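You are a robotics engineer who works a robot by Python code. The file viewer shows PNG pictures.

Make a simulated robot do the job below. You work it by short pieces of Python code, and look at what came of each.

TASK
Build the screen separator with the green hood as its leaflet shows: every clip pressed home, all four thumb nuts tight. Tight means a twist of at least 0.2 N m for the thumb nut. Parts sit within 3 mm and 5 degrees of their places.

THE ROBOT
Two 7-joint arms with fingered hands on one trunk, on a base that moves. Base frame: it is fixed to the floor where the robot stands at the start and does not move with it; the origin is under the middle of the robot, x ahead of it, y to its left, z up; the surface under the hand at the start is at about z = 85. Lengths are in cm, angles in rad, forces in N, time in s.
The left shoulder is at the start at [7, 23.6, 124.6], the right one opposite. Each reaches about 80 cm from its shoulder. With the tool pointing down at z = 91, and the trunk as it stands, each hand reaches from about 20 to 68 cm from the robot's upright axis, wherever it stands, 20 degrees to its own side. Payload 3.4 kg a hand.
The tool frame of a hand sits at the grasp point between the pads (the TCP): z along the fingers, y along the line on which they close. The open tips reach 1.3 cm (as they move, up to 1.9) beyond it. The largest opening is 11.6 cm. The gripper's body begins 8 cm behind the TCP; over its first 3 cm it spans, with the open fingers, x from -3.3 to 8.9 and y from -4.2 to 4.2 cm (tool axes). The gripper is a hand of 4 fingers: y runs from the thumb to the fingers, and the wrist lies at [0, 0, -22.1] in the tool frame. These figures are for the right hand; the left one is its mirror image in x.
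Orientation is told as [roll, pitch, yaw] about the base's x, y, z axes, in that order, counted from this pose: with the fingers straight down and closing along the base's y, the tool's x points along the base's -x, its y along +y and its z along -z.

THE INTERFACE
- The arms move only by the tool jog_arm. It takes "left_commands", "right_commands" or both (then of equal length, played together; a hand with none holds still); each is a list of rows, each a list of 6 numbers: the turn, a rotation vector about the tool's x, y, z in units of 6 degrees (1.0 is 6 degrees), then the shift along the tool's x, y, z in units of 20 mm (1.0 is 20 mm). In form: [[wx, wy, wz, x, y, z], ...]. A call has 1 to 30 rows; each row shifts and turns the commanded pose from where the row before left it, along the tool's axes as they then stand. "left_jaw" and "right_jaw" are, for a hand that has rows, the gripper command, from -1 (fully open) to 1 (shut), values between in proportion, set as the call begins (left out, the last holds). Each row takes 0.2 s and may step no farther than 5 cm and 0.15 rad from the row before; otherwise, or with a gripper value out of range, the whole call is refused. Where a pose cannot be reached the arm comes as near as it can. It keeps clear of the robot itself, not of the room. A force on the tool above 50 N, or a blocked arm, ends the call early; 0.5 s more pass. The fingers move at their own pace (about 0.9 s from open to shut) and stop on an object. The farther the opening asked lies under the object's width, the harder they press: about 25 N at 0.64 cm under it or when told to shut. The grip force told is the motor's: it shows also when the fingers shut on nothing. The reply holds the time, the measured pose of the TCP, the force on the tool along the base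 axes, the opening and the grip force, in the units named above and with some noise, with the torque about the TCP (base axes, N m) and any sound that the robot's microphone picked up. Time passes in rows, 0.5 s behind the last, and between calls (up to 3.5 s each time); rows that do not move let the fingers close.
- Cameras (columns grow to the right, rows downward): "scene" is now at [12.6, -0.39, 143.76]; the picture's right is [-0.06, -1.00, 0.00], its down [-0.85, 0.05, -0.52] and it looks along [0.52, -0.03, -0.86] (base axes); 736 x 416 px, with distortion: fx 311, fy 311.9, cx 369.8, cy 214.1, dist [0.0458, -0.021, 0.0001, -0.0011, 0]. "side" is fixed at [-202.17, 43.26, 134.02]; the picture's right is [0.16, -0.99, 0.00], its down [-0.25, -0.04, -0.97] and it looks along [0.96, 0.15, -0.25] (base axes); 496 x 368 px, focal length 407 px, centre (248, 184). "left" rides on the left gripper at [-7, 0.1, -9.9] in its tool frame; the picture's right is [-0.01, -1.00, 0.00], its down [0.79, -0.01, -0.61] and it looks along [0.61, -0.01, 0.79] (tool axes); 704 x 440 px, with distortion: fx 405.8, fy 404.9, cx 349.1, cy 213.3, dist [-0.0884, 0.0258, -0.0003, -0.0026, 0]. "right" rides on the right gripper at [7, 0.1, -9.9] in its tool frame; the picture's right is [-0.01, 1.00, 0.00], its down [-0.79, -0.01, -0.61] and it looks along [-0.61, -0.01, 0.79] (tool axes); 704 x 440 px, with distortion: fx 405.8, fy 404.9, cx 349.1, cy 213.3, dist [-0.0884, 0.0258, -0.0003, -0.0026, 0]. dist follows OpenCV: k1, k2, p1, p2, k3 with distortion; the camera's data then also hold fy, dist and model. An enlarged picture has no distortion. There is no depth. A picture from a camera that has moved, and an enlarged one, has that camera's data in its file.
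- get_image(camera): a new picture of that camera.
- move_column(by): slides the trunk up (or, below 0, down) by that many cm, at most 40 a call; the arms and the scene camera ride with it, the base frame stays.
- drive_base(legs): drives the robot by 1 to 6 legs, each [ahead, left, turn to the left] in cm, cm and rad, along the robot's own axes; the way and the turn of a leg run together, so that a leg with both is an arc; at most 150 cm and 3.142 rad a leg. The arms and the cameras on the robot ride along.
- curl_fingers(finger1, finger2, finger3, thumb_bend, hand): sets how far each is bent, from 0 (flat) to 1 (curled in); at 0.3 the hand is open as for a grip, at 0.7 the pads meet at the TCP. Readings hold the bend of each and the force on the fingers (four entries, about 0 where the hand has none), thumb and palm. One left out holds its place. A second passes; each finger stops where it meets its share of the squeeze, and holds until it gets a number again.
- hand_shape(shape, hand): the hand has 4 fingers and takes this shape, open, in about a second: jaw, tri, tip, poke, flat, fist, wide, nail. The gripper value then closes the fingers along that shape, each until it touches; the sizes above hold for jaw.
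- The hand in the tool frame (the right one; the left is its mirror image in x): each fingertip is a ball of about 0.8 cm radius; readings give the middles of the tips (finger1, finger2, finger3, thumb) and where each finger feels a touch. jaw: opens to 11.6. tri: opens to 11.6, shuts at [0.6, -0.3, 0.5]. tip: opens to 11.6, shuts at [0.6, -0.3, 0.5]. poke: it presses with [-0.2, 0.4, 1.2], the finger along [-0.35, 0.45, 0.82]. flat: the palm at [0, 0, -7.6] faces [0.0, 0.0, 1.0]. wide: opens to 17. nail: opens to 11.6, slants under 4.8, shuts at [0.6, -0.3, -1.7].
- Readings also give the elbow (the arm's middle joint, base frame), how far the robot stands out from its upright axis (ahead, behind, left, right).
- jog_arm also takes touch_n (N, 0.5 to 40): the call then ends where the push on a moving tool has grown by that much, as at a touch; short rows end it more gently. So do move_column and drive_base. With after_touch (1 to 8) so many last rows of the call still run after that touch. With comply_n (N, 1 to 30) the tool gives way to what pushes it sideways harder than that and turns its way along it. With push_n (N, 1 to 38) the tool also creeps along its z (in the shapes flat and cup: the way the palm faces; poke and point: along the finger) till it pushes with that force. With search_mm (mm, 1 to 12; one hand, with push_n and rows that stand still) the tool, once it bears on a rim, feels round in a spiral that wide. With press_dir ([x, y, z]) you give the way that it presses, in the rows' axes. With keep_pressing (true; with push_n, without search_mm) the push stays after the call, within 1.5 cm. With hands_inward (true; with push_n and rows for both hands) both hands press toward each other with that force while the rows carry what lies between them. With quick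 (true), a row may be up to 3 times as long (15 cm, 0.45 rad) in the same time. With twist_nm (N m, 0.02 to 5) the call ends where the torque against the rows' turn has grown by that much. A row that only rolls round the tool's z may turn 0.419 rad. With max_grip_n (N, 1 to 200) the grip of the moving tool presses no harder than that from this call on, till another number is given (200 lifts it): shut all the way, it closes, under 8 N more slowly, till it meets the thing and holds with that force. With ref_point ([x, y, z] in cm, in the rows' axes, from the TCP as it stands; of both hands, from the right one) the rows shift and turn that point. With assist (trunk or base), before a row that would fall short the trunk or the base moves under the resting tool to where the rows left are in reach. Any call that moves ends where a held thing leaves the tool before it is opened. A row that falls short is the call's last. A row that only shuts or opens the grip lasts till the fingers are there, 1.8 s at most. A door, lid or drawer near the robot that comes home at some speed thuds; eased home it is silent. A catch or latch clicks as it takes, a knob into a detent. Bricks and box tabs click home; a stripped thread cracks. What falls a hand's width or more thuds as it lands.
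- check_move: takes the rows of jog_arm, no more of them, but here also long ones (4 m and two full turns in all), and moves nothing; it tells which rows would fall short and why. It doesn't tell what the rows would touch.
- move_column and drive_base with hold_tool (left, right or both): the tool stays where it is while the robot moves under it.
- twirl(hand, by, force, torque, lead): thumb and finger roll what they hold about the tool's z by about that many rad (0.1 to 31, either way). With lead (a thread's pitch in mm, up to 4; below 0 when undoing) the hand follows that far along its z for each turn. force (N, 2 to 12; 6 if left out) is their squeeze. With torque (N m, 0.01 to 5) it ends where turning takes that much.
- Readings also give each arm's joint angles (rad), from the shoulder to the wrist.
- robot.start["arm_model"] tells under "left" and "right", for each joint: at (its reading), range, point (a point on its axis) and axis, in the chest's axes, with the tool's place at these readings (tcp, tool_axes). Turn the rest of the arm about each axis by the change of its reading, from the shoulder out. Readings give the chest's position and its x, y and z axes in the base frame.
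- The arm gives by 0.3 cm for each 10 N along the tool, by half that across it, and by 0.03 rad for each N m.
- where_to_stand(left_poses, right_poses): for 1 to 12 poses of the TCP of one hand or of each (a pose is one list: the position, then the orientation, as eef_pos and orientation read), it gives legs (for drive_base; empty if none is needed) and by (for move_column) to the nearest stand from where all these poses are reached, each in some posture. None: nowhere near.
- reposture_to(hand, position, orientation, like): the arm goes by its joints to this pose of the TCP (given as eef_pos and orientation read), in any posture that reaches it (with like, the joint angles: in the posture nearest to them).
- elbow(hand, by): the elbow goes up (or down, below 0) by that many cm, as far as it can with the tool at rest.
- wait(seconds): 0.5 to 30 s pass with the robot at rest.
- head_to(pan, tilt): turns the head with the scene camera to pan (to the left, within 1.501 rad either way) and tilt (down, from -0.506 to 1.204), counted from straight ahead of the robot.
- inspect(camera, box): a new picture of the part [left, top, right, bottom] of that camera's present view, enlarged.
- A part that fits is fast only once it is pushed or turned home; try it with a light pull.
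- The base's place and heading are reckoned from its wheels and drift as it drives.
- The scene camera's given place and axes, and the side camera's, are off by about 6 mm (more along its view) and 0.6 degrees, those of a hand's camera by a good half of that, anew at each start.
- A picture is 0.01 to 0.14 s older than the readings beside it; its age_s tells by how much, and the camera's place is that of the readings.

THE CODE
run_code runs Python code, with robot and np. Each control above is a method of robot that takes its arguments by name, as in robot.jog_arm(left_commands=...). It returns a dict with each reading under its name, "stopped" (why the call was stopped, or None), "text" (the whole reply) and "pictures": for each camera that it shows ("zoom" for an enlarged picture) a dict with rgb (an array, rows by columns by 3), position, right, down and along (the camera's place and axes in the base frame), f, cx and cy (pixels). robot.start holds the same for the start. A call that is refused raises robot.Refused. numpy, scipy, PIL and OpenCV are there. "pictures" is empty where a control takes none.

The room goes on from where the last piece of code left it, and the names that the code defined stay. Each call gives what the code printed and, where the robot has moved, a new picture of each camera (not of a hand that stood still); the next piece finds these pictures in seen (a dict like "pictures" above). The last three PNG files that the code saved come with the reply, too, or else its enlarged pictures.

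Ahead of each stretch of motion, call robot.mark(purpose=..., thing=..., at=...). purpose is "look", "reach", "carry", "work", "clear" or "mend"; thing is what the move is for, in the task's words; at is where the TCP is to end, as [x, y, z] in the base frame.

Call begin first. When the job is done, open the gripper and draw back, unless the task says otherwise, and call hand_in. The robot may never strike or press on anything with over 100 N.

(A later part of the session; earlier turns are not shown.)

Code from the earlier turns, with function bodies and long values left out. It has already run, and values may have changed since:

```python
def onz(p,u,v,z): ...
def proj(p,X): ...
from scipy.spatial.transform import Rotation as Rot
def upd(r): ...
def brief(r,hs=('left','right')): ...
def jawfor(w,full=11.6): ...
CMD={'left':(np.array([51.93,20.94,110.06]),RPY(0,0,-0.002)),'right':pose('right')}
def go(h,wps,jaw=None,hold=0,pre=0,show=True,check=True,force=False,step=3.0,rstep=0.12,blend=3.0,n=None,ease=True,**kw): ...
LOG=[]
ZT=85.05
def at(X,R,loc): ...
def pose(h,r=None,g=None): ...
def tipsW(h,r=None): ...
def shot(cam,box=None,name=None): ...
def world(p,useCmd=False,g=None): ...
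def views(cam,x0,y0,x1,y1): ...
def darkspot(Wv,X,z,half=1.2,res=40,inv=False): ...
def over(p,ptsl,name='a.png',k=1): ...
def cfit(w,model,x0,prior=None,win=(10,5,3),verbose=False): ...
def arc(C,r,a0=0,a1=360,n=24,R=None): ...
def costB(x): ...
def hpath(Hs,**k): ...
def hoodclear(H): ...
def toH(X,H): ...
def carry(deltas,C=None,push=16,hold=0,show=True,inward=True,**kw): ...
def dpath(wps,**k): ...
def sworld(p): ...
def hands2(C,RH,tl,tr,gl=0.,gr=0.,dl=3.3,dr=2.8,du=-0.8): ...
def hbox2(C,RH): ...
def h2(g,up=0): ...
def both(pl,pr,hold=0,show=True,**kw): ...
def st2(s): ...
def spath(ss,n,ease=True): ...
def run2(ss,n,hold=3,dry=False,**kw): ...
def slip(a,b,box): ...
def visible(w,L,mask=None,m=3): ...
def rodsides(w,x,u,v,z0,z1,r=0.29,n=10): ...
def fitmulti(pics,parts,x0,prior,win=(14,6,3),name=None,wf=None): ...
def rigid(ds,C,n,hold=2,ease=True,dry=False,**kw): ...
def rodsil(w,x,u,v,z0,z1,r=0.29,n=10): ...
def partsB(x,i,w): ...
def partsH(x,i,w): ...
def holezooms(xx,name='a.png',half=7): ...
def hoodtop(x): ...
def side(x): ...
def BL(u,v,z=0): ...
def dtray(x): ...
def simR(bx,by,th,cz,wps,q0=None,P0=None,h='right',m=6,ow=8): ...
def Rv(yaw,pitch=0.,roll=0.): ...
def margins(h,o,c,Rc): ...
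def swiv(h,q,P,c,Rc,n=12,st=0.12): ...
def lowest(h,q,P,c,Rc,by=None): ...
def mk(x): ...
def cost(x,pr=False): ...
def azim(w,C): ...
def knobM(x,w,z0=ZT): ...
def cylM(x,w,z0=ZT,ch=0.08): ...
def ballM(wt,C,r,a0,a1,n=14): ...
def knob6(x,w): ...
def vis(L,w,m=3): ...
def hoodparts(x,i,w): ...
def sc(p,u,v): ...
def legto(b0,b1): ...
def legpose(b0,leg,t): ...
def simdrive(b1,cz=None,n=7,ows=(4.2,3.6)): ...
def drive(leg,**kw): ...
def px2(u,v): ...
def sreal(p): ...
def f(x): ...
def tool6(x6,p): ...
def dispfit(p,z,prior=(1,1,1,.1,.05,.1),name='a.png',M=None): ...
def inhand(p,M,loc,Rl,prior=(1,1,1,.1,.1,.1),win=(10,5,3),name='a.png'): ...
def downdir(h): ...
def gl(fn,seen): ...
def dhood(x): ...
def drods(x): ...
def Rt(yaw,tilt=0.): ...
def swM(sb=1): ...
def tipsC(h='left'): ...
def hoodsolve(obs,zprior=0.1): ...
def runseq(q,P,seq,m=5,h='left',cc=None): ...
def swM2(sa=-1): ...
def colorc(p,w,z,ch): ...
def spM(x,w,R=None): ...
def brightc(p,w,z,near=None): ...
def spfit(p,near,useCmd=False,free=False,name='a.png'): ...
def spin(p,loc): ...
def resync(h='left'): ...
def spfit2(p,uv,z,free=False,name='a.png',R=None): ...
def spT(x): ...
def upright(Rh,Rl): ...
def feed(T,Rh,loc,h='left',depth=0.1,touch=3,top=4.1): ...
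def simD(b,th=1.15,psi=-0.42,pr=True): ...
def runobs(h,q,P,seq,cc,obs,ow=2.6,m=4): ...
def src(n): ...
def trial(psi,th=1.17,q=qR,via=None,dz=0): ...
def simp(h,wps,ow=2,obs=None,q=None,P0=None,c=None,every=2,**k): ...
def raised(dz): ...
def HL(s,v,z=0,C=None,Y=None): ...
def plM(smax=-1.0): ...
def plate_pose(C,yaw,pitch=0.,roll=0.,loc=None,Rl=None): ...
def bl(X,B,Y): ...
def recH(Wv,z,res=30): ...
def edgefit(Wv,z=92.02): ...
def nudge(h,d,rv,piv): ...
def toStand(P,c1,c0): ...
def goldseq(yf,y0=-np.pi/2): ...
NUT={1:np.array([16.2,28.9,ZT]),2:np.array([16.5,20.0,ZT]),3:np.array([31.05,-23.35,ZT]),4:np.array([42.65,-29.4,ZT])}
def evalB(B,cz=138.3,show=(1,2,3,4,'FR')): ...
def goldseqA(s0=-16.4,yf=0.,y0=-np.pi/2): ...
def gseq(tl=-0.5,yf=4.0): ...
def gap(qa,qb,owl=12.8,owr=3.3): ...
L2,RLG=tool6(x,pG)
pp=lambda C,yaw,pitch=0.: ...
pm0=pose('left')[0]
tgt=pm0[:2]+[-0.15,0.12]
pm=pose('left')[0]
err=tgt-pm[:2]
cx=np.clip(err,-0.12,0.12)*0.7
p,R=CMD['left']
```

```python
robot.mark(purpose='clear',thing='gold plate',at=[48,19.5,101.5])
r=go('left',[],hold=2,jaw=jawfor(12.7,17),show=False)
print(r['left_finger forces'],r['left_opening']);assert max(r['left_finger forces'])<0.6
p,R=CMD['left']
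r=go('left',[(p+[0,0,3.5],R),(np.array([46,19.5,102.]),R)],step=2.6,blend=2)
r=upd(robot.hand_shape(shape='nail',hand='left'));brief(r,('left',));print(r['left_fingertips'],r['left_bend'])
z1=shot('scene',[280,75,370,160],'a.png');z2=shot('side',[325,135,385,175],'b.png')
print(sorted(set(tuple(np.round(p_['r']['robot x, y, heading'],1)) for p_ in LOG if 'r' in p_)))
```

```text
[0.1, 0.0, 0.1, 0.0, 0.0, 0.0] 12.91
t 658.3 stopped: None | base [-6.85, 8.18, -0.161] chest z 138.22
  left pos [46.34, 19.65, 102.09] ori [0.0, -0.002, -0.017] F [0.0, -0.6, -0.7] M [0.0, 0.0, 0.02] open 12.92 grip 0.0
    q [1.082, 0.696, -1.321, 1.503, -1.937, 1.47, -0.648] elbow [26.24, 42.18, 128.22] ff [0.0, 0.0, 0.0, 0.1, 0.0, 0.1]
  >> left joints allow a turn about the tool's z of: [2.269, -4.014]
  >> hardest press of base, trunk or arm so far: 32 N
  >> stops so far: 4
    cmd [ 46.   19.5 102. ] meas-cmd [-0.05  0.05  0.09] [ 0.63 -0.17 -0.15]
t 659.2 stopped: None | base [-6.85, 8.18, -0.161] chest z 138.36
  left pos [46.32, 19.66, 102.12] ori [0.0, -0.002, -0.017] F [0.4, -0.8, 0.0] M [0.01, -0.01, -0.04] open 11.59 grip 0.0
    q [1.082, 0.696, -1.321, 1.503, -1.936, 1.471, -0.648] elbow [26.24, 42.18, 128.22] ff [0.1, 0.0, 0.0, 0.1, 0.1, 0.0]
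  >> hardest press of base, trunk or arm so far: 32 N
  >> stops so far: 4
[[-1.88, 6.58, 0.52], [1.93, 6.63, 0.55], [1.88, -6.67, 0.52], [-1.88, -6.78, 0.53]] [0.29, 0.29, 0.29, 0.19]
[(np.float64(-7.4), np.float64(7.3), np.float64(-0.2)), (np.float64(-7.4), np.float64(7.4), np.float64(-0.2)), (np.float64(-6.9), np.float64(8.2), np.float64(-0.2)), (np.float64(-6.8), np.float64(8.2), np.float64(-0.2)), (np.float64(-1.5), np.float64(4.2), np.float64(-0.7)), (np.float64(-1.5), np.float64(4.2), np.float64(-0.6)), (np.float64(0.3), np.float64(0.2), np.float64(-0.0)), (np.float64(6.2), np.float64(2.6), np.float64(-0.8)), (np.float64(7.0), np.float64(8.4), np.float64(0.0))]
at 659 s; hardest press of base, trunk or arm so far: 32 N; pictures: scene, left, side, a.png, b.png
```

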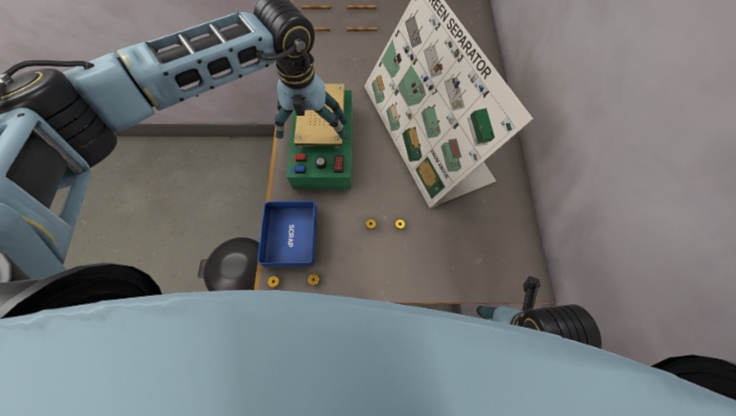

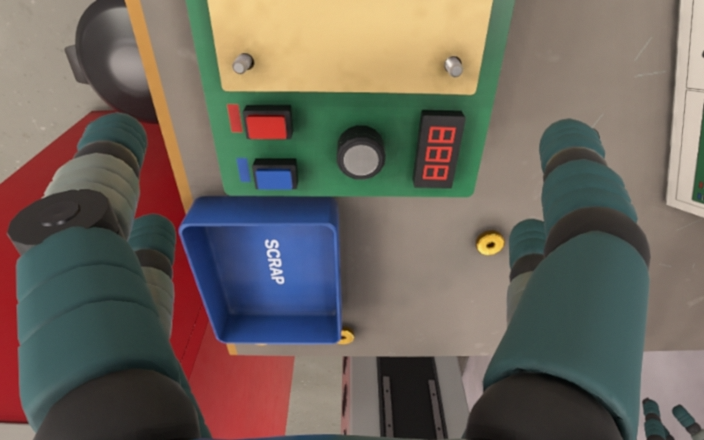

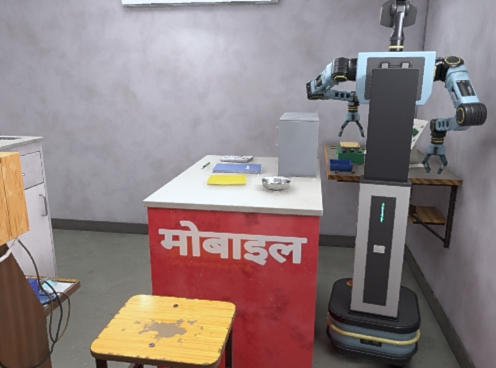

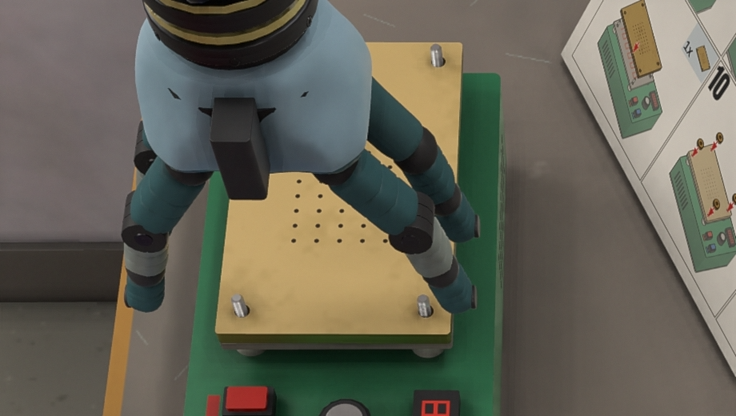

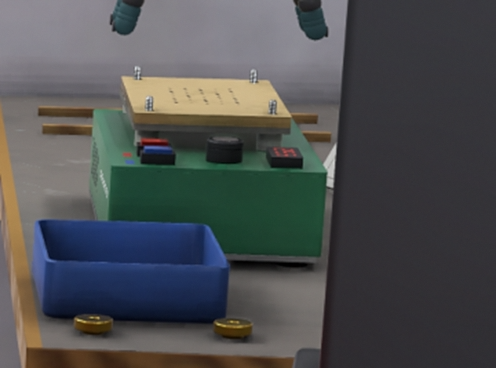

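```python
vs=views('scene',255,265,335,300);Wn=[sworld(v) for v in vs]
for k in(1,2): print(k,darkspot(Wn,NUT[k],ZT+0.7,half=0.75,res=50))
robot.mark(purpose='reach',thing='first thumb nut',at=[14.6,20.0,86.0])
RN=Rt(0.0,0.0)
wp=[(np.array([24,20,97.5]),RN),(np.array([15.2,20,93.]),RN),(np.array([14.6,20,88.5]),RN)]
simp('left',wp,ow=3.5,step=3,every=2)
r=go('left',wp,jaw=jawfor(3.6),step=3.0,hold=1)
print(r['left_fingertips'],r['left_bend'])
pN=shot('left');pz=shot('left',[250,60,450,260],'a.png')
```

```text
1 (array([16.44, 28.92, 85.75]), np.float64(0.7161430643518958))
2 (array([16.79, 19.99, 85.75]), np.float64(0.6977727437401995))
0 [ 44.4  19.5 101.7] [ 1.06  0.72 -1.32  1.55 -1.94  1.46 -0.62] el [ 25.  43. 128.] [21.3 11.9 37.3] lim 0.55 
2 [ 38.7  19.7 100.5] [ 0.99  0.83 -1.35  1.8  -1.99  1.44 -0.47] el [ 23.  45. 128.] [20.1 12.8 37.1] lim 0.57 
4 [33.  19.8 99.3] [ 0.92  0.91 -1.39  2.   -2.07  1.42 -0.33] el [ 21.  47. 127.] [17.2 13.5 36.9] lim 0.51 
6 [27.3 19.9 98.2] [ 0.84  0.97 -1.45  2.18 -2.18  1.41 -0.19] el [ 19.  49. 127.] [13.1 14.  36.5] lim 0.34 
8 [21.8 20.  96.4] [ 0.75  0.99 -1.53  2.29 -2.34  1.39 -0.06] el [ 18.  49. 126.] [ 9.  14.1 35.9] lim 0.22 
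10 [16.8 20.  93.6] [ 0.65  0.98 -1.63  2.32 -2.53  1.37  0.05] el [ 17.  49. 124.] [ 6.  13.9 34.9] lim 0.19 tray:3.1tip
12 [14.7 20.  89.5] [ 0.57  0.93 -1.69  2.22 -2.64  1.29  0.08] el [ 16.  48. 122.] [ 6.6 13.4 33.7] lim 0.22 tray:2.6tip bench:2.6tip table:3.2tip
13 [14.6 20.  88.5] [ 0.56  0.91 -1.69  2.19 -2.66  1.27  0.08] el [ 16.  48. 122.] [ 7.1 13.2 33.4] lim 0.2 tray:2.7j2 bench:1.6tip table:2.2tip
t 663.2 stopped: None | base [-6.85, 8.18, -0.161] chest z 138.25
  left pos [14.87, 20.42, 88.65] ori [0.009, 0.001, -0.004] F [-0.2, 0.5, -0.1] M [0.01, 0.02, 0.0] open 3.6 grip 0.1
    q [0.536, 0.915, -1.677, 2.199, -2.67, 1.293, 0.086] elbow [16.24, 48.61, 121.82] ff [0.0, 0.1, 0.0, 0.1, 0.0, 0.1]
  >> left joints allow a turn about the tool's z of: [3.665, -3.316]
  >> hardest press of base, trunk or arm so far: 32 N
  >> stops so far: 4
    cmd [14.6 20.  88.5] meas-cmd [-0.12  0.06  0.15] [0.52 0.06 0.25]
[[-1.92, 2.46, -1.66], [1.9, 2.46, -1.7], [1.85, -2.43, -1.63], [-1.91, -2.53, -1.65]] [0.61, 0.61, 0.61, 0.48]
at 663 s; hardest press of base, trunk or arm so far: 32 N; pictures: scene, left, side, a.png
```

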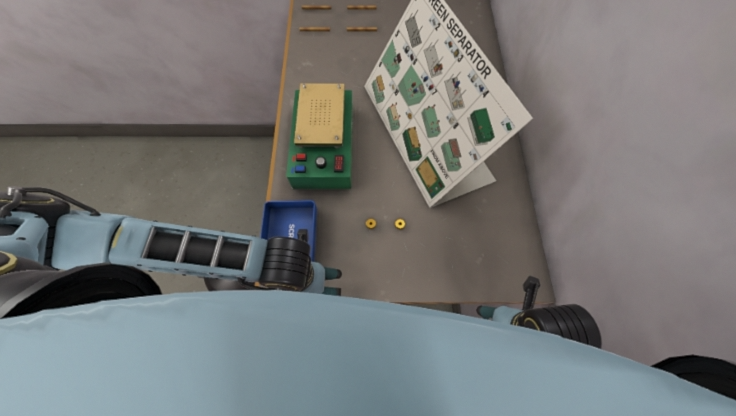

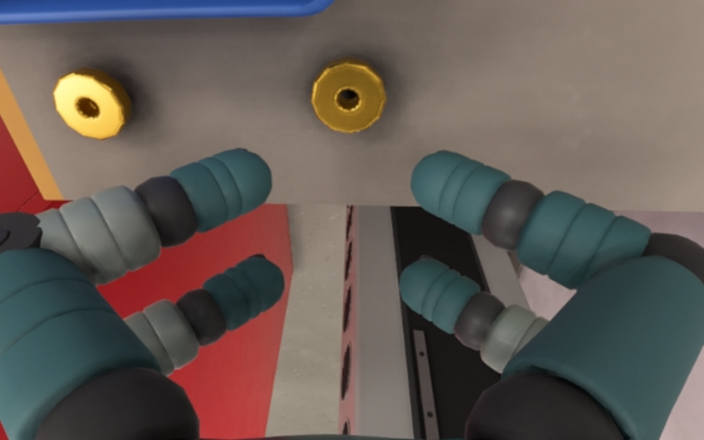

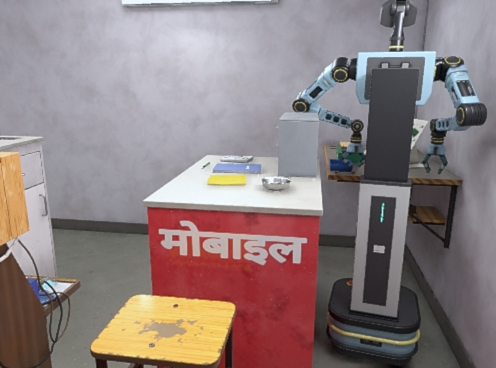

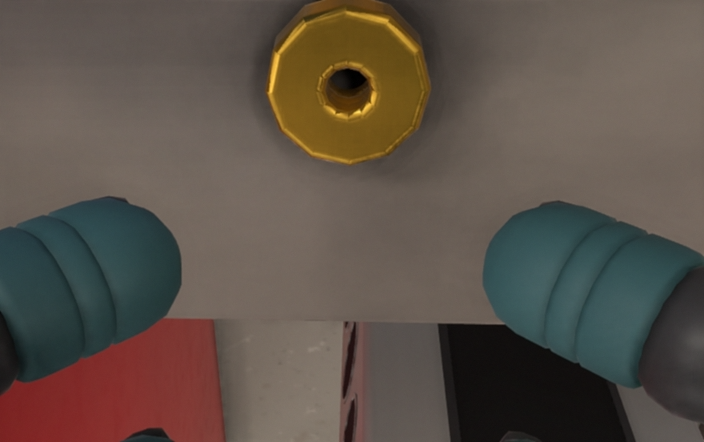

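```python
pa=shot('left',[30,55,160,150],'a.png');pb=shot('left',[295,45,405,145],'b.png');pc=shot('side',[325,163,360,177],'c.png')
```

```text
at 663 s; hardest press of base, trunk or arm so far: 32 N; pictures: a.png, b.png, c.png
```

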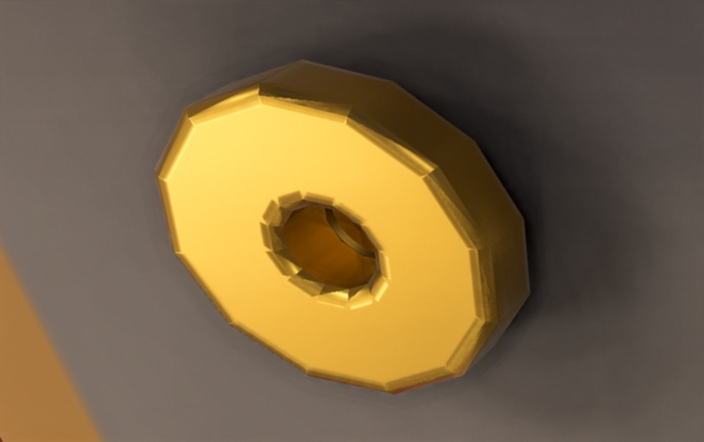

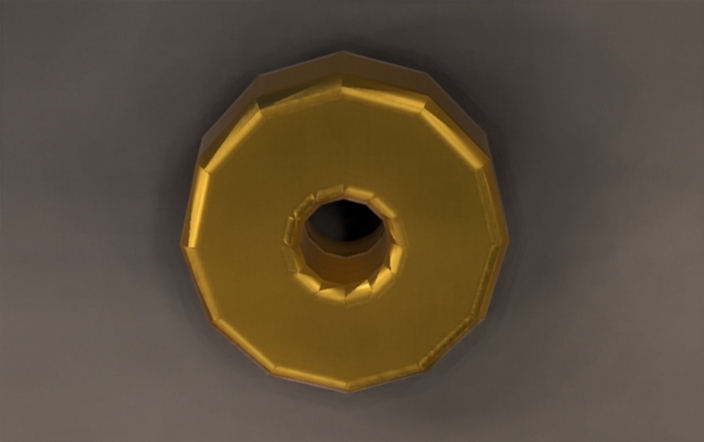

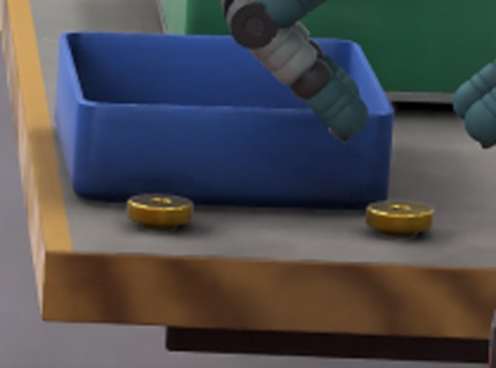

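```python
wb=world(pb,useCmd=True);wa=world(pa,useCmd=True)
for zt in(85.6,85.85,86.1):
    a,b=onz(wb,180,245,zt-.08),onz(wb,509,241,zt-.08);print(zt,np.linalg.norm(a-b).round(3),onz(wb,345,243,zt),'N1',onz(wa,326,250,zt))
NAIL=np.array([-1.9,-0.02,-1.66])
N2=onz(wb,345,243,85.85)*[1,1,0]+[0,0,84.9]
r=go('left',[at(N2+[0,0,1.9],RN,NAIL)],n=4,show=False)
r=go('left',[at(N2+[0,0,0.55],RN,NAIL)],n=7,ease=False,touch_n=3)
print(tipsW('left'));pz=shot('left',[250,110,450,260],'a.png')
```

```text
85.6 2.529 [16.72 19.84 85.6 ] N1 [16.42 28.8  85.6 ]
85.85 2.48 [16.82 19.84 85.85] N1 [16.52 28.62 85.85]
86.1 2.431 [16.91 19.84 86.1 ] N1 [16.63 28.45 86.1 ]
t 666.4 stopped: stopped in row 7 (left hand): the force on the tool changed by as much as was asked; the commanded pose now lies on the row's line, as far along as the tool got | base [-6.85, 8.18, -0.161] chest z 138.24
  left pos [15.18, 20.25, 84.19] ori [0.007, -0.001, -0.008] F [0.3, 0.2, 0.9] M [0.01, -0.03, -0.02] open 3.51 grip 0.0
    q [0.497, 0.846, -1.688, 2.028, -2.697, 1.189, 0.061] elbow [15.91, 47.28, 120.24] ff [0.0, 0.1, 0.7, 0.1, 0.0, 0.1]
  >> left_touch: [-, -, [1.87, -2.3, -0.8], -]
  >> left joints allow a turn about the tool's z of: [3.665, -3.316]
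  >> hardest press of base, trunk or arm so far: 32 N
  >> stops so far: 4
  >> stopped in row 7 (left hand): the force on the tool changed by as much as was asked; the commanded pose now lies on the row's line, as far along as the tool got
[[16.71 22.34 85.87]
 [12.89 22.34 85.91]
 [12.94 17.45 85.8 ]
 [16.7  17.35 85.82]]
at 666 s; hardest press of base, trunk or arm so far: 32 N; pictures: scene, left, side, a.png
```

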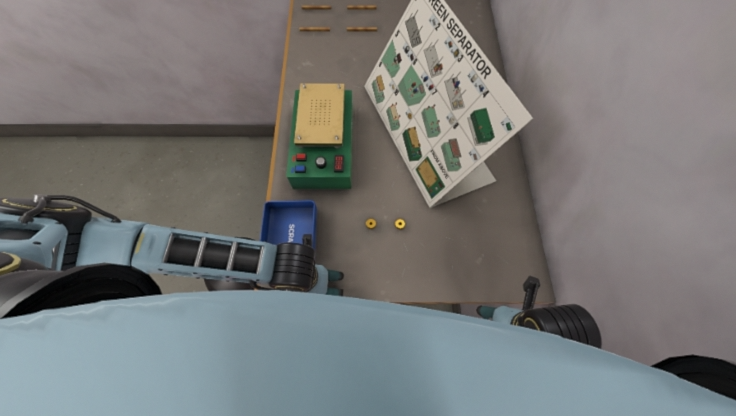

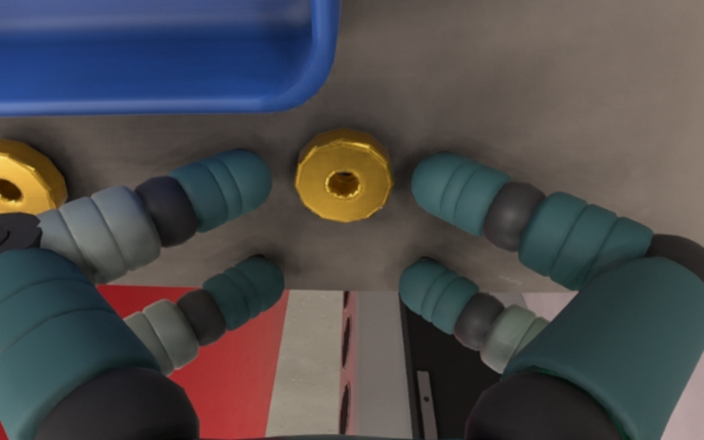

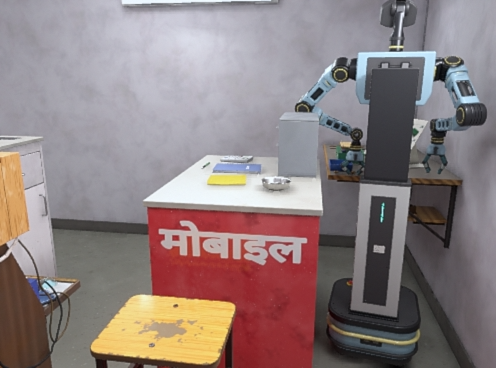

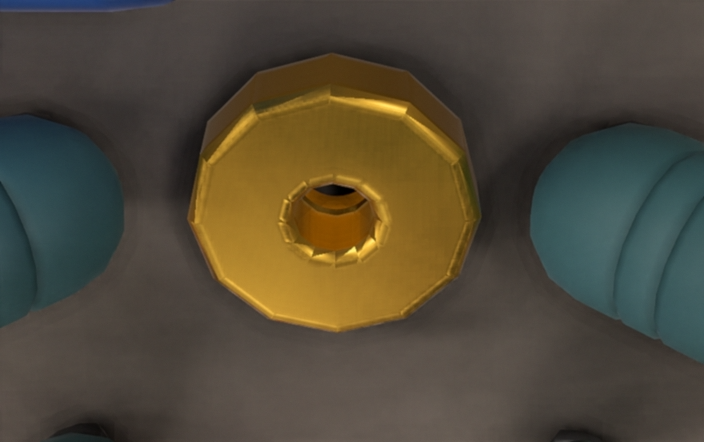

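```python
r=go('left',[],hold=5,jaw=1.0,max_grip_n=10)
print(r['left_fingertips'],r['left_bend'])
pz=shot('left',[250,110,450,260],'a.png')
```

```text
t 668.5 stopped: None | base [-6.85, 8.18, -0.161] chest z 138.25
  left pos [15.2, 20.25, 84.17] ori [0.007, -0.001, -0.008] F [-0.2, 0.0, -0.2] M [0.03, 0.0, 0.03] open 1.44 grip 5.1
    q [0.497, 0.846, -1.688, 2.026, -2.697, 1.19, 0.061] elbow [15.91, 47.28, 120.24] ff [3.4, 0.0, 0.1, 0.1, 3.8, 0.0]
  >> left_mean force: [-0.03, 0.0, 0.23]
  >> left_touch: [[-1.67, 1.33, -1.74], -, -, [-1.79, -1.15, -1.8]]
  >> right_mean force: [-0.07, -0.12, -0.18]
  >> left joints allow a turn about the tool's z of: [3.665, -3.316]
  >> hardest press of base, trunk or arm so far: 32 N
  >> stops so far: 4
    cmd [14.89 19.99 84.3 ] meas-cmd [-0.08 -0.09 -0.13] [ 0.14 -0.02  0.  ]
[[-1.96, 1.72, -1.7], [1.84, 0.79, -1.94], [1.95, -0.7, -1.99], [-1.93, -1.76, -1.77]] [0.68, 0.76, 0.76, 0.48]
at 668 s; hardest press of base, trunk or arm so far: 32 N; pictures: scene, left, side, a.png
```

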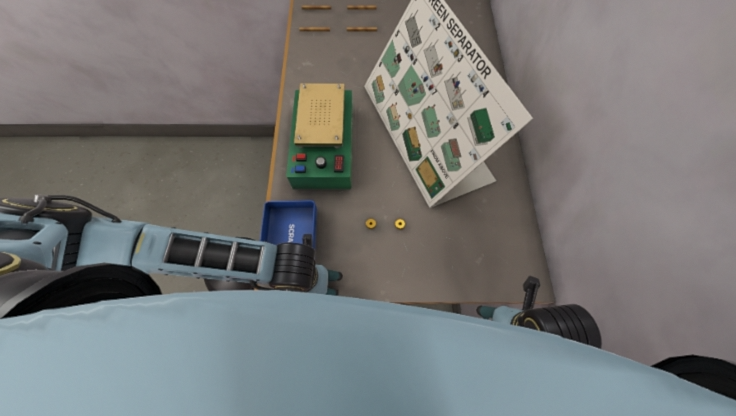

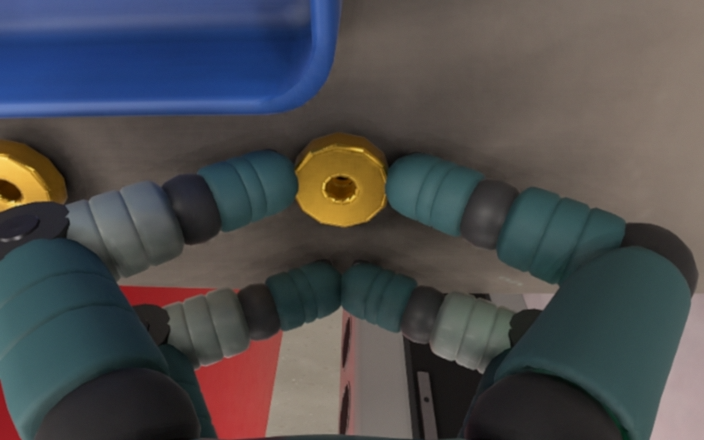

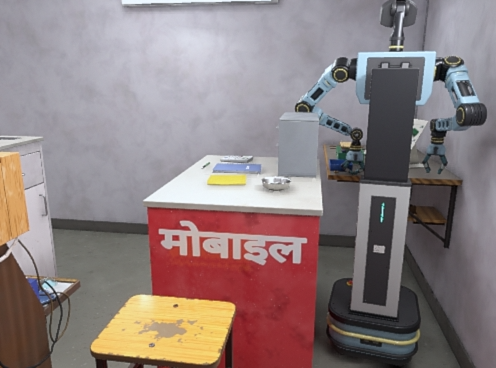

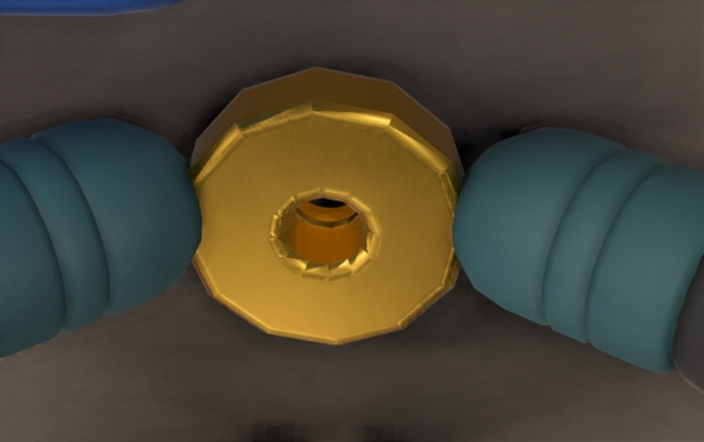

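```python
def nutM(x,w,part='all'):
    """x: top-face centre, tilt rx,ry, phase"""
    C=np.array(x[:3]);R=Rot.from_rotvec([x[3],x[4],0]).as_matrix();a0=np.radians(azim(w,C));out=[]
    for k in range(12):
        t0,t1=x[5]+k*np.pi/6,x[5]+(k+1)*np.pi/6;d=(k+.5)*np.pi/6+NPH[0]-a0;c=np.cos(d)
        v=lambda t,r,z:C+R@np.array([r*np.cos(t),r*np.sin(t),z])
        if c<-0.45: out.append(np.linspace(v(t0,1.24,-.08),v(t1,1.24,-.08),7)[1:-1])
        elif c>0.6: out.append(np.linspace(v(t0,1.24,-NH),v(t1,1.24,-NH),7)[1:-1])
    return out
NH=0.62;NPH=[0.]
def nutfit(p,uv,ztop,free=False,name='a.png',useCmd=True,zp=.15):
    w=world(p,useCmd=useCmd);c0=onz(w,*uv,ztop);best=None
    for ph in(0,0.13,0.26,0.39):
        NPH[0]=ph
        x,e,n=cfit(w,lambda x:nutM(x,w),[*c0,0,0,ph],prior=np.array([1,1,zp,.3 if free else .002,.3 if free else .002,1]),win=(14,7,3))
        if best is None or e<best[1]: best=(x,e,ph)
    x,e,NPH[0]=best
    if name: over(p,[proj(w,L) for L in nutM(x,w)]+[proj(w,arc(x[:3],0.46,R=Rot.from_rotvec([x[3],x[4],0]).as_matrix()))],name)
    P_,R_=p['cmd'][p['cam']] if useCmd else pose(p['cam'],p['r']);return x,e,R_.T@(x[:3]-P_)
x,e,LN=nutfit(pz,(325,233),86.1);print(np.round(x,3).tolist(),e,LN)
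```

```text
[16.569, 19.966, 86.104, -0.001, -0.0, 0.066] 0.34 [-1.68 -0.01 -1.8 ]
at 668 s; hardest press of base, trunk or arm so far: 32 N; pictures: a.png
```

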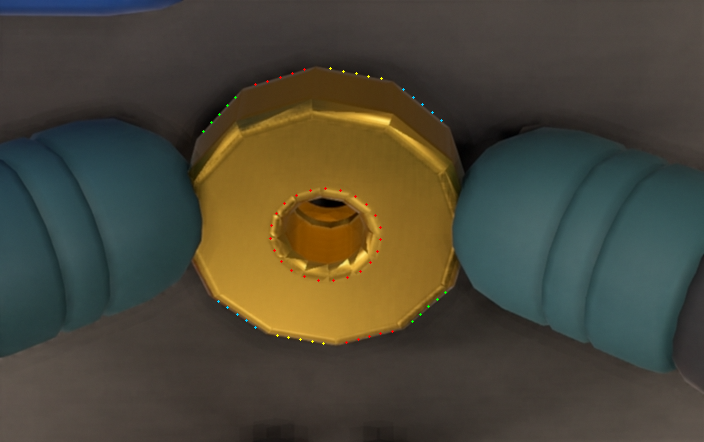

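```python
robot.mark(purpose='carry',thing='first thumb nut',at=[46.5,15.0,94.8])
p,R=CMD['left'];NRt=np.array([48.2,14.97,95.8]);NTOT=0.92
wp=[(p+[0,0,3.5],RN),(np.array([15.5,18.5,92.5]),RN),(np.array([28,16,97.5]),RN),at(NRt+[-6,0,NTOT+2.3],RN,LN),at(NRt+[-1.3,0,NTOT+1.2],RN,LN)]
simp('left',wp,ow=3.5,step=2.6,every=3)
r=go('left',wp,step=2.6,hold=1)
print(r['left_fingertips'])
pN=shot('left');pz=shot('left',[250,40,450,240],'a.png')
```

```text
0 [14.9 20.  85.7] [ 0.52  0.87 -1.68  2.08 -2.67  1.21  0.05] el [ 15.  47. 121.] [ 9.  12.8 32.7] lim 0.19 tray:2.3knu bench:-0.8tip table:-0.6tip
3 [16.5 18.5 92.3] [ 0.61  0.9  -1.61  2.26 -2.55  1.38  0.05] el [ 16.  48. 123.] [ 6.1 13.1 34. ] lim 0.25 tray:2.1tip
6 [22.9 17.  95.5] [ 0.74  0.86 -1.49  2.19 -2.33  1.43 -0.06] el [ 19.  47. 124.] [ 9.8 12.8 35. ] lim 0.33 
9 [30.  15.9 97.4] [ 0.85  0.79 -1.41  2.   -2.17  1.46 -0.21] el [ 21.  45. 125.] [14.7 12.1 35.6] lim 0.51 
12 [37.5 15.2 97.3] [ 0.93  0.67 -1.36  1.71 -2.09  1.44 -0.4 ] el [ 24.  42. 125.] [18.2 11.1 35.8] lim 0.57 hood:4.0tip knob:3.3tip
15 [44.4 15.  96.3] [ 0.99  0.53 -1.34  1.36 -2.04  1.39 -0.6 ] el [ 25.  38. 125.] [19.6  9.7 35.5] lim 0.61 hood:3.0tip rods:2.1tip knob:1.5tip
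16 [45.2 15.  96.1] [ 1.    0.5  -1.34  1.3  -2.04  1.38 -0.63] el [ 26.  37. 125.] [19.7  9.5 35.4] lim 0.62 hood:2.8tip rods:1.6tip knob:1.3tip
t 672.9 stopped: None | base [-6.85, 8.18, -0.161] chest z 138.32
  left pos [45.75, 15.09, 95.9] ori [0.005, -0.003, -0.007] F [-1.0, 0.4, 0.1] M [0.02, 0.0, 0.01] open 1.32 grip 10.4
    q [0.979, 0.51, -1.326, 1.328, -2.058, 1.393, -0.616] elbow [26.26, 38.08, 125.17] ff [7.6, 0.0, 0.1, 0.1, 8.0, 0.1]
  >> left_touch: [[-1.83, 1.19, -1.88], -, -, [-1.8, -1.21, -1.84]]
  >> left joints allow a turn about the tool's z of: [2.443, -4.014]
  >> hardest press of base, trunk or arm so far: 32 N
  >> stops so far: 4
    cmd [45.22 14.98 96.12] meas-cmd [ 0.18  0.   -0.22] [ 0.29 -0.17  0.07]
[[-2.03, 1.84, -1.81], [1.94, 0.54, -1.87], [1.9, -0.59, -1.94], [-1.93, -1.76, -1.77]]
at 673 s; hardest press of base, trunk or arm so far: 32 N; pictures: scene, left, side, a.png
```

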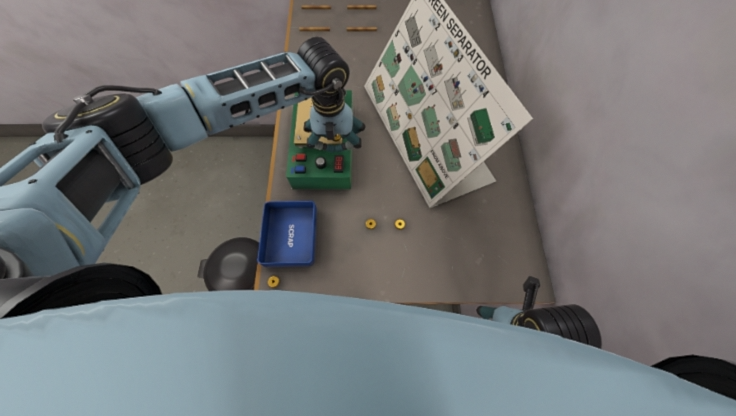

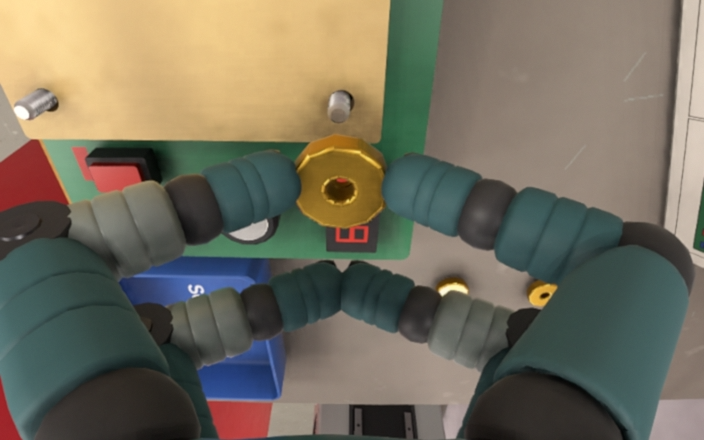

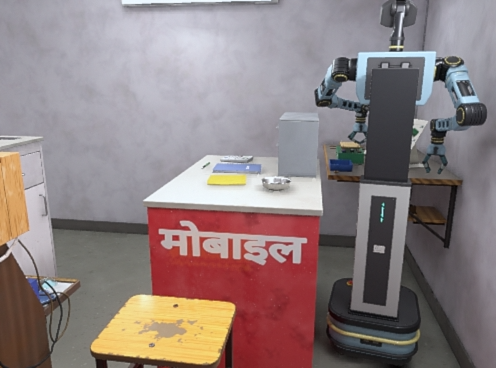

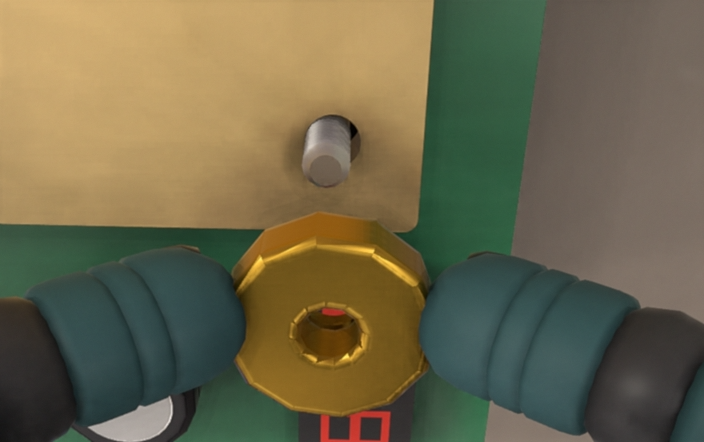

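```python
pa=shot('left',[0,80,80,130],'b.png');pb=shot('left',[300,80,380,130],'c.png');pc=shot('left',[270,125,412,240])
wc=world(pc,useCmd=True);P_,R_=CMD['left']
x,e,L2=nutfit(pc,proj(wc,P_+R_@LN)[0],(P_+R_@LN)[2],free=True,name='a.png');print(np.round(x,3).tolist(),e,L2)
```

```text
Traceback (most recent call last):
  File "code409", line 3, in <module>
    x,e,L2=nutfit(pc,proj(wc,P_+R_@LN)[0],(P_+R_@LN)[2],free=True,name='a.png');print(np.round(x,3).tolist(),e,L2)
           ~~~~~~^^^^^^^^^^^^^^^^^^^^^^^^^^^^^^^^^^^^^^^^^^^^^^^^^^^^^^^^^^^^^^
  File "code407", line 15, in nutfit
    x,e,n=cfit(w,lambda x:nutM(x,w),[*c0,0,0,ph],prior=np.array([1,1,zp,.3 if free else .002,.3 if free else .002,1]),win=(14,7,3))
          ~~~~^^^^^^^^^^^^^^^^^^^^^^^^^^^^^^^^^^^^^^^^^^^^^^^^^^^^^^^^^^^^^^^^^^^^^^^^^^^^^^^^^^^^^^^^^^^^^^^^^^^^^^^^^^^^^^^^^^^^^
  File "code151", line 19, in cfit
    s_=least_squares(f,x,loss='soft_l1',f_scale=0.7);x=s_.x
  File "code151", line 18, in f
    uv=np.vstack([proj(a,L) for a,Ls in zip(ws,mod(x)) for L in Ls]);return np.r_[((uv-T)*N).sum(1)[ok],(x-x0)/pr]
                                                                                    ~~^~
ValueError: operands could not be broadcast together with shapes (35,2) (40,2)
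at 673 s; hardest press of base, trunk or arm so far: 32 N; pictures: b.png, c.png
```

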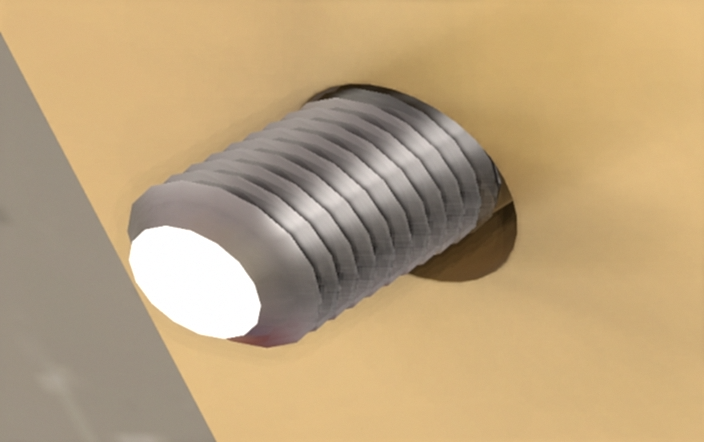

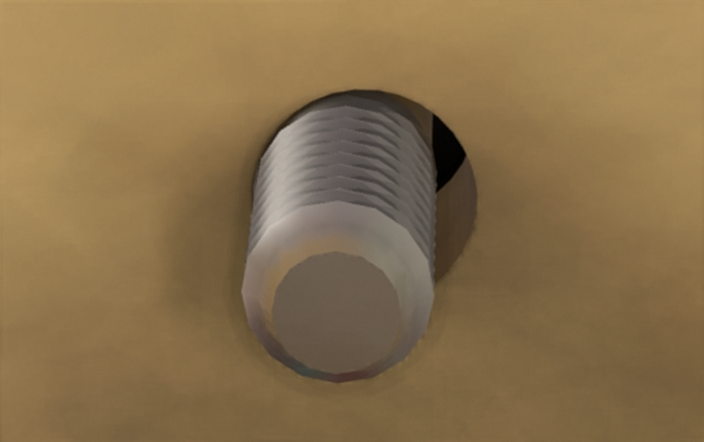

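```python
def nutM(x,w):
    C=np.array(x[:3]);R=Rot.from_rotvec([x[3],x[4],0]).as_matrix();out=[]
    for k in range(12):
        t0,t1=x[5]+k*np.pi/6,x[5]+(k+1)*np.pi/6;c=np.cos((k+.5)*np.pi/6+NPH[0]-NPH[1])
        v=lambda t,r,z:C+R@np.array([r*np.cos(t),r*np.sin(t),z])
        if c<-0.55: out.append(np.linspace(v(t0,1.24,-.08),v(t1,1.24,-.08),7)[1:-1])
        elif c>0.6: out.append(np.linspace(v(t0,1.24,-NH),v(t1,1.24,-NH),7)[1:-1])
    return out+[arc(C,0.46,np.degrees(NPH[1])-80,np.degrees(NPH[1])+80,12,R)]
NPH=[0.,0.]
def nutfit(p,uv,ztop,free=False,name='a.png',useCmd=True,zp=.15):
    w=world(p,useCmd=useCmd);c0=onz(w,*uv,ztop);best=None;NPH[1]=np.radians(azim(w,c0))
    for ph in(0,0.13,0.26,0.39):
        NPH[0]=ph
        x,e,n=cfit(w,lambda x:nutM(x,w),[*c0,0,0,ph],prior=np.array([1,1,zp,.3 if free else .002,.3 if free else .002,1]),win=(14,7,3))
        if best is None or e<best[1]: best=(x,e,ph)
    x,e,NPH[0]=best
    if name: over(p,[proj(w,L) for L in nutM(x,w)],name)
    P_,R_=p['cmd'][p['cam']] if useCmd else pose(p['cam'],p['r']);return x,e,R_.T@(x[:3]-P_)
for fr in(False,True):
    x,e,L2=nutfit(pc,proj(wc,P_+R_@LN)[0],(P_+R_@LN)[2],free=fr,name='a.png');print(np.round(x,3).tolist(),e,L2)
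wa,wb=world(pa,useCmd=True),world(pb,useCmd=True)
for zt in(95.8,96.0,96.2):
    a,b=onz(wa,195,282,zt),onz(wb,337,313,zt);print(zt,a,b,np.linalg.norm(a-b).round(3))
```

```text
[46.849, 14.986, 97.936, -0.013, -0.003, 0.102] 0.51 [-1.63  0.   -1.82]
[46.881, 14.998, 97.996, -0.047, -0.022, 0.133] 0.34 [-1.66  0.02 -1.88]
95.8 [48.   23.98 95.8 ] [47.9  15.09 95.8 ] 8.893
96.0 [48.09 23.8  96.  ] [47.98 15.08 96.  ] 8.72
96.2 [48.17 23.62 96.2 ] [48.07 15.08 96.2 ] 8.547
at 673 s; hardest press of base, trunk or arm so far: 32 N; pictures: a.png
```

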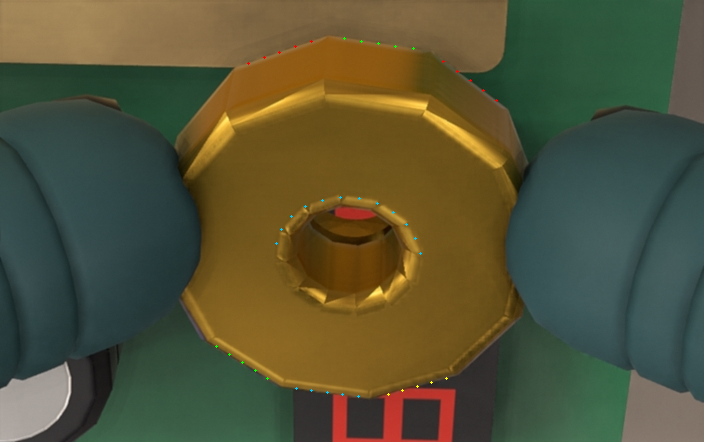

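```python
LN=np.array([-1.65,0.01,-1.85]);TR=np.array([47.95,15.08,95.91]);RNa=Rot.from_rotvec([0.025,0.008,0]).as_matrix()@RN
def tomeas(X,h='left'):
    P_,R_=CMD[h];pm,Rm=pose(h);return pm+Rm@(R_.T@(np.array(X)-P_))
TRm=tomeas(TR);print(TRm)
r=go('left',[at(TR+[0,0,NTOT+0.3],RNa,LN)],n=4,hold=1,show=False)
pm,Rm=pose('left');err=TRm+[0,0,NTOT]-(pm+Rm@LN);print('err',err)
p,R=CMD['left'];cx=np.clip(err[:2],-0.2,0.2)*0.8
r=go('left',[(p+[cx[0],cx[1],-0.1],R),(p+[cx[0],cx[1],-1.0],R)],n=9,ease=False,blend=0.01,hold=1,touch_n=2)
pm,Rm=pose('left');print('nut bottom - rod top',pm+Rm@LN-[0,0,NTOT]-TRm)
pz=shot('left',[250,80,450,250],'a.png');z1=shot('scene',[315,122,360,152],'b.png')
```

```text
[48.13 15.09 95.7 ]
err [ 0.35  0.07 -0.41]
t 676.4 stopped: stopped in row 10 (left hand): the force on the tool changed by as much as was asked; the commanded pose now lies on the row's line, as far along as the tool got | base [-6.85, 8.18, -0.161] chest z 138.31
  left pos [46.81, 15.3, 94.3] ori [0.034, 0.012, -0.01] F [-0.1, -2.7, -2.3] M [0.09, 0.05, -0.04] open 1.29 grip 10.3
    q [0.988, 0.445, -1.342, 1.194, -2.059, 1.379, -0.674] elbow [26.38, 36.03, 124.67] ff [6.3, 0.0, 0.0, 0.0, 9.2, 0.1]
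  >> left_touch: [[-1.83, 1.1, -1.82], -, -, [-1.87, -1.15, -1.8]]
  >> left joints allow a turn about the tool's z of: [2.269, -4.014]
  >> hardest press of base, trunk or arm so far: 32 N
  >> stops so far: 4
  >> stopped in row 10 (left hand): the force on the tool changed by as much as was asked; the commanded pose now lies on the row's line, as far along as the tool got
nut bottom - rod top [-0.    0.06 -0.49]
at 676 s; hardest press of base, trunk or arm so far: 32 N; pictures: scene, left, side, a.png, b.png
```

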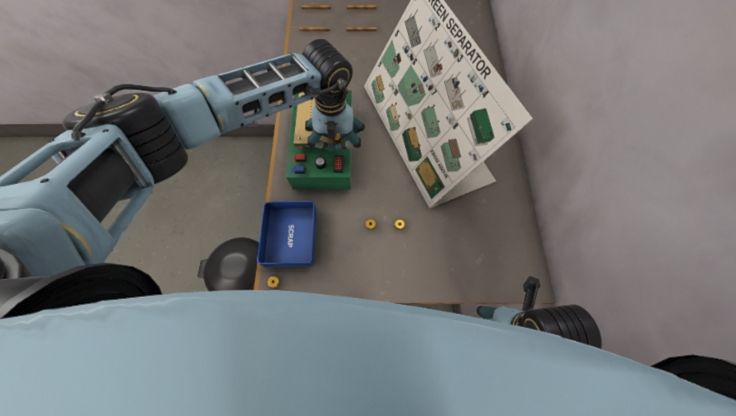

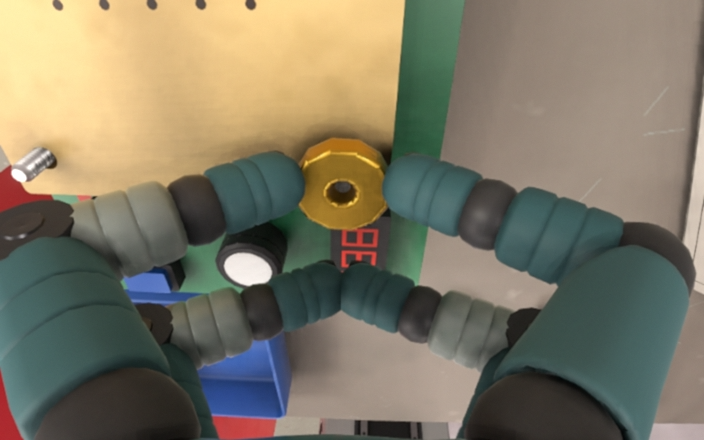

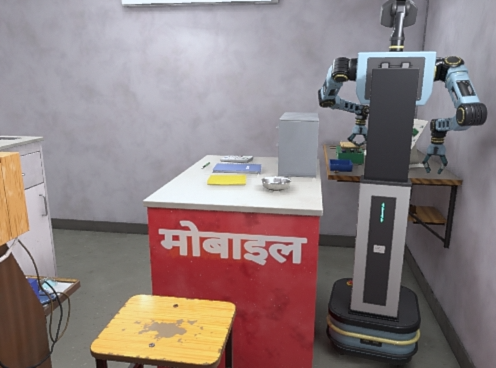

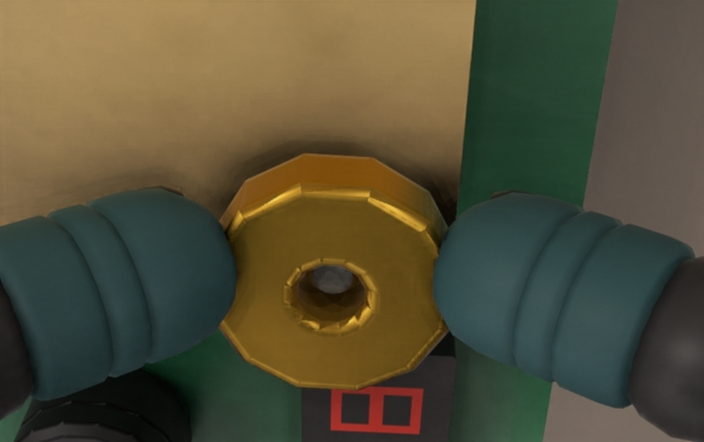

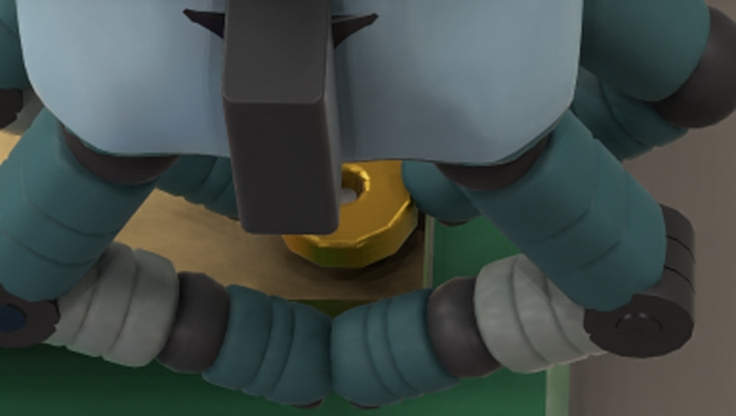

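```python
robot.mark(purpose='work',thing='first thumb nut',at=[46.8,15.2,93.8])
p,R=CMD['left'];c=p+R@LN
pm,Rm=pose('left');RN0=Rot.from_rotvec([-0.033,-0.012,0]).as_matrix()@R
r=go('left',[at(c+[0,-0.04,-0.04],RN0,LN)],n=2,hold=1)
r=upd(robot.twirl(hand='left',by=0.5,force=6,torque=0.1,lead=1.25));print(r['text'])
pz=shot('left',[250,80,450,250],'a.png')
```

```text
t 677.5 stopped: None | base [-6.85, 8.19, -0.161] chest z 138.32
  left pos [46.96, 15.25, 94.26] ori [0.003, -0.002, -0.011] F [0.4, -1.7, -0.9] M [0.03, -0.03, 0.01] open 1.28 grip 10.0
    q [0.977, 0.464, -1.332, 1.211, -2.054, 1.349, -0.682] elbow [26.66, 36.43, 124.67] ff [6.8, 0.0, 0.1, 0.1, 8.6, 0.0]
  >> left_touch: [[-1.75, 1.18, -1.8], -, -, [-1.77, -1.22, -1.82]]
  >> left joints allow a turn about the tool's z of: [2.269, -4.014]
  >> hardest press of base, trunk or arm so far: 32 N
  >> stops so far: 4
    cmd [46.55 15.07 94.43] meas-cmd [ 0.06  0.08 -0.17] [0.35 0.13 0.01]
time: 689.1
left_eef_pos: [47.11, 15.06, 94.38]
left_orientation: [-0.002, -0.003, -0.012]
left_force: [-0.4, 0.9, 0.0]
left_mean force: [0.09, 0.24, -0.05]
left_moment: [-0.02, 0.03, 0.0]
left_opening: 2.12
left_gripper_force: 0.2
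left_shape: nail
left_bend: [0.68, 0.68, 0.69, 0.48]
left_finger forces: [1.0, 0.0, 0.0, 0.0, 0.0, 0.0]
left_fingertips: [[-1.93, 1.87, -1.68], [1.91, 1.74, -1.85], [1.91, -1.79, -1.86], [-1.9, -1.92, -1.7]]
left_touch: [[-1.63, 1.21, -1.64], -, -, -]
left_joint angles: [0.984, 0.464, -1.34, 1.21, -2.046, 1.342, -0.681]
left_elbow: [26.68, 36.76, 124.6]
right_eef_pos: [6.13, -17.21, 90.6]
right_orientation: [0.003, 0.05, 2.775]
right_force: [0.4, 0.1, -0.1]
right_mean force: [-0.09, -0.14, -0.13]
right_moment: [0.01, 0.03, 0.0]
right_opening: 3.27
right_gripper_force: 0.1
right_shape: jaw
right_bend: [0.59, 0.58, 0.59, 0.59]
right_finger forces: [0.0, 0.0, 0.0, 0.0, 0.0, 0.0]
right_fingertips: [[2.01, 2.38, 0.49], [-1.92, 2.52, 0.56], [-1.94, -2.54, 0.4], [1.84, -2.41, 0.51]]
right_joint angles: [-0.934, 0.267, -0.112, 2.374, 0.04, -1.372, 2.051]
right_elbow: [-24.49, -20.0, 120.26]
trunk travel left (down, up): [-89.0, 5.0]
robot x, y, heading: [-6.85, 8.19, -0.161]
stands out: [62.0, 26.3, 40.6, 36.3]
chest position: [-7.0, 8.25, 138.23]
chest axes: [[0.9869, -0.1614, -0.0015], [0.1614, 0.9869, -0.0001], [0.0015, -0.0001, 1.0]]
head pan, tilt: [0.148, 1.18]
hardest press of base, trunk or arm so far: 32 N
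stops so far: 4
fingers rolled: 0.489
strokes: 1
at 689 s; hardest press of base, trunk or arm so far: 32 N; pictures: scene, left, side, a.png
```

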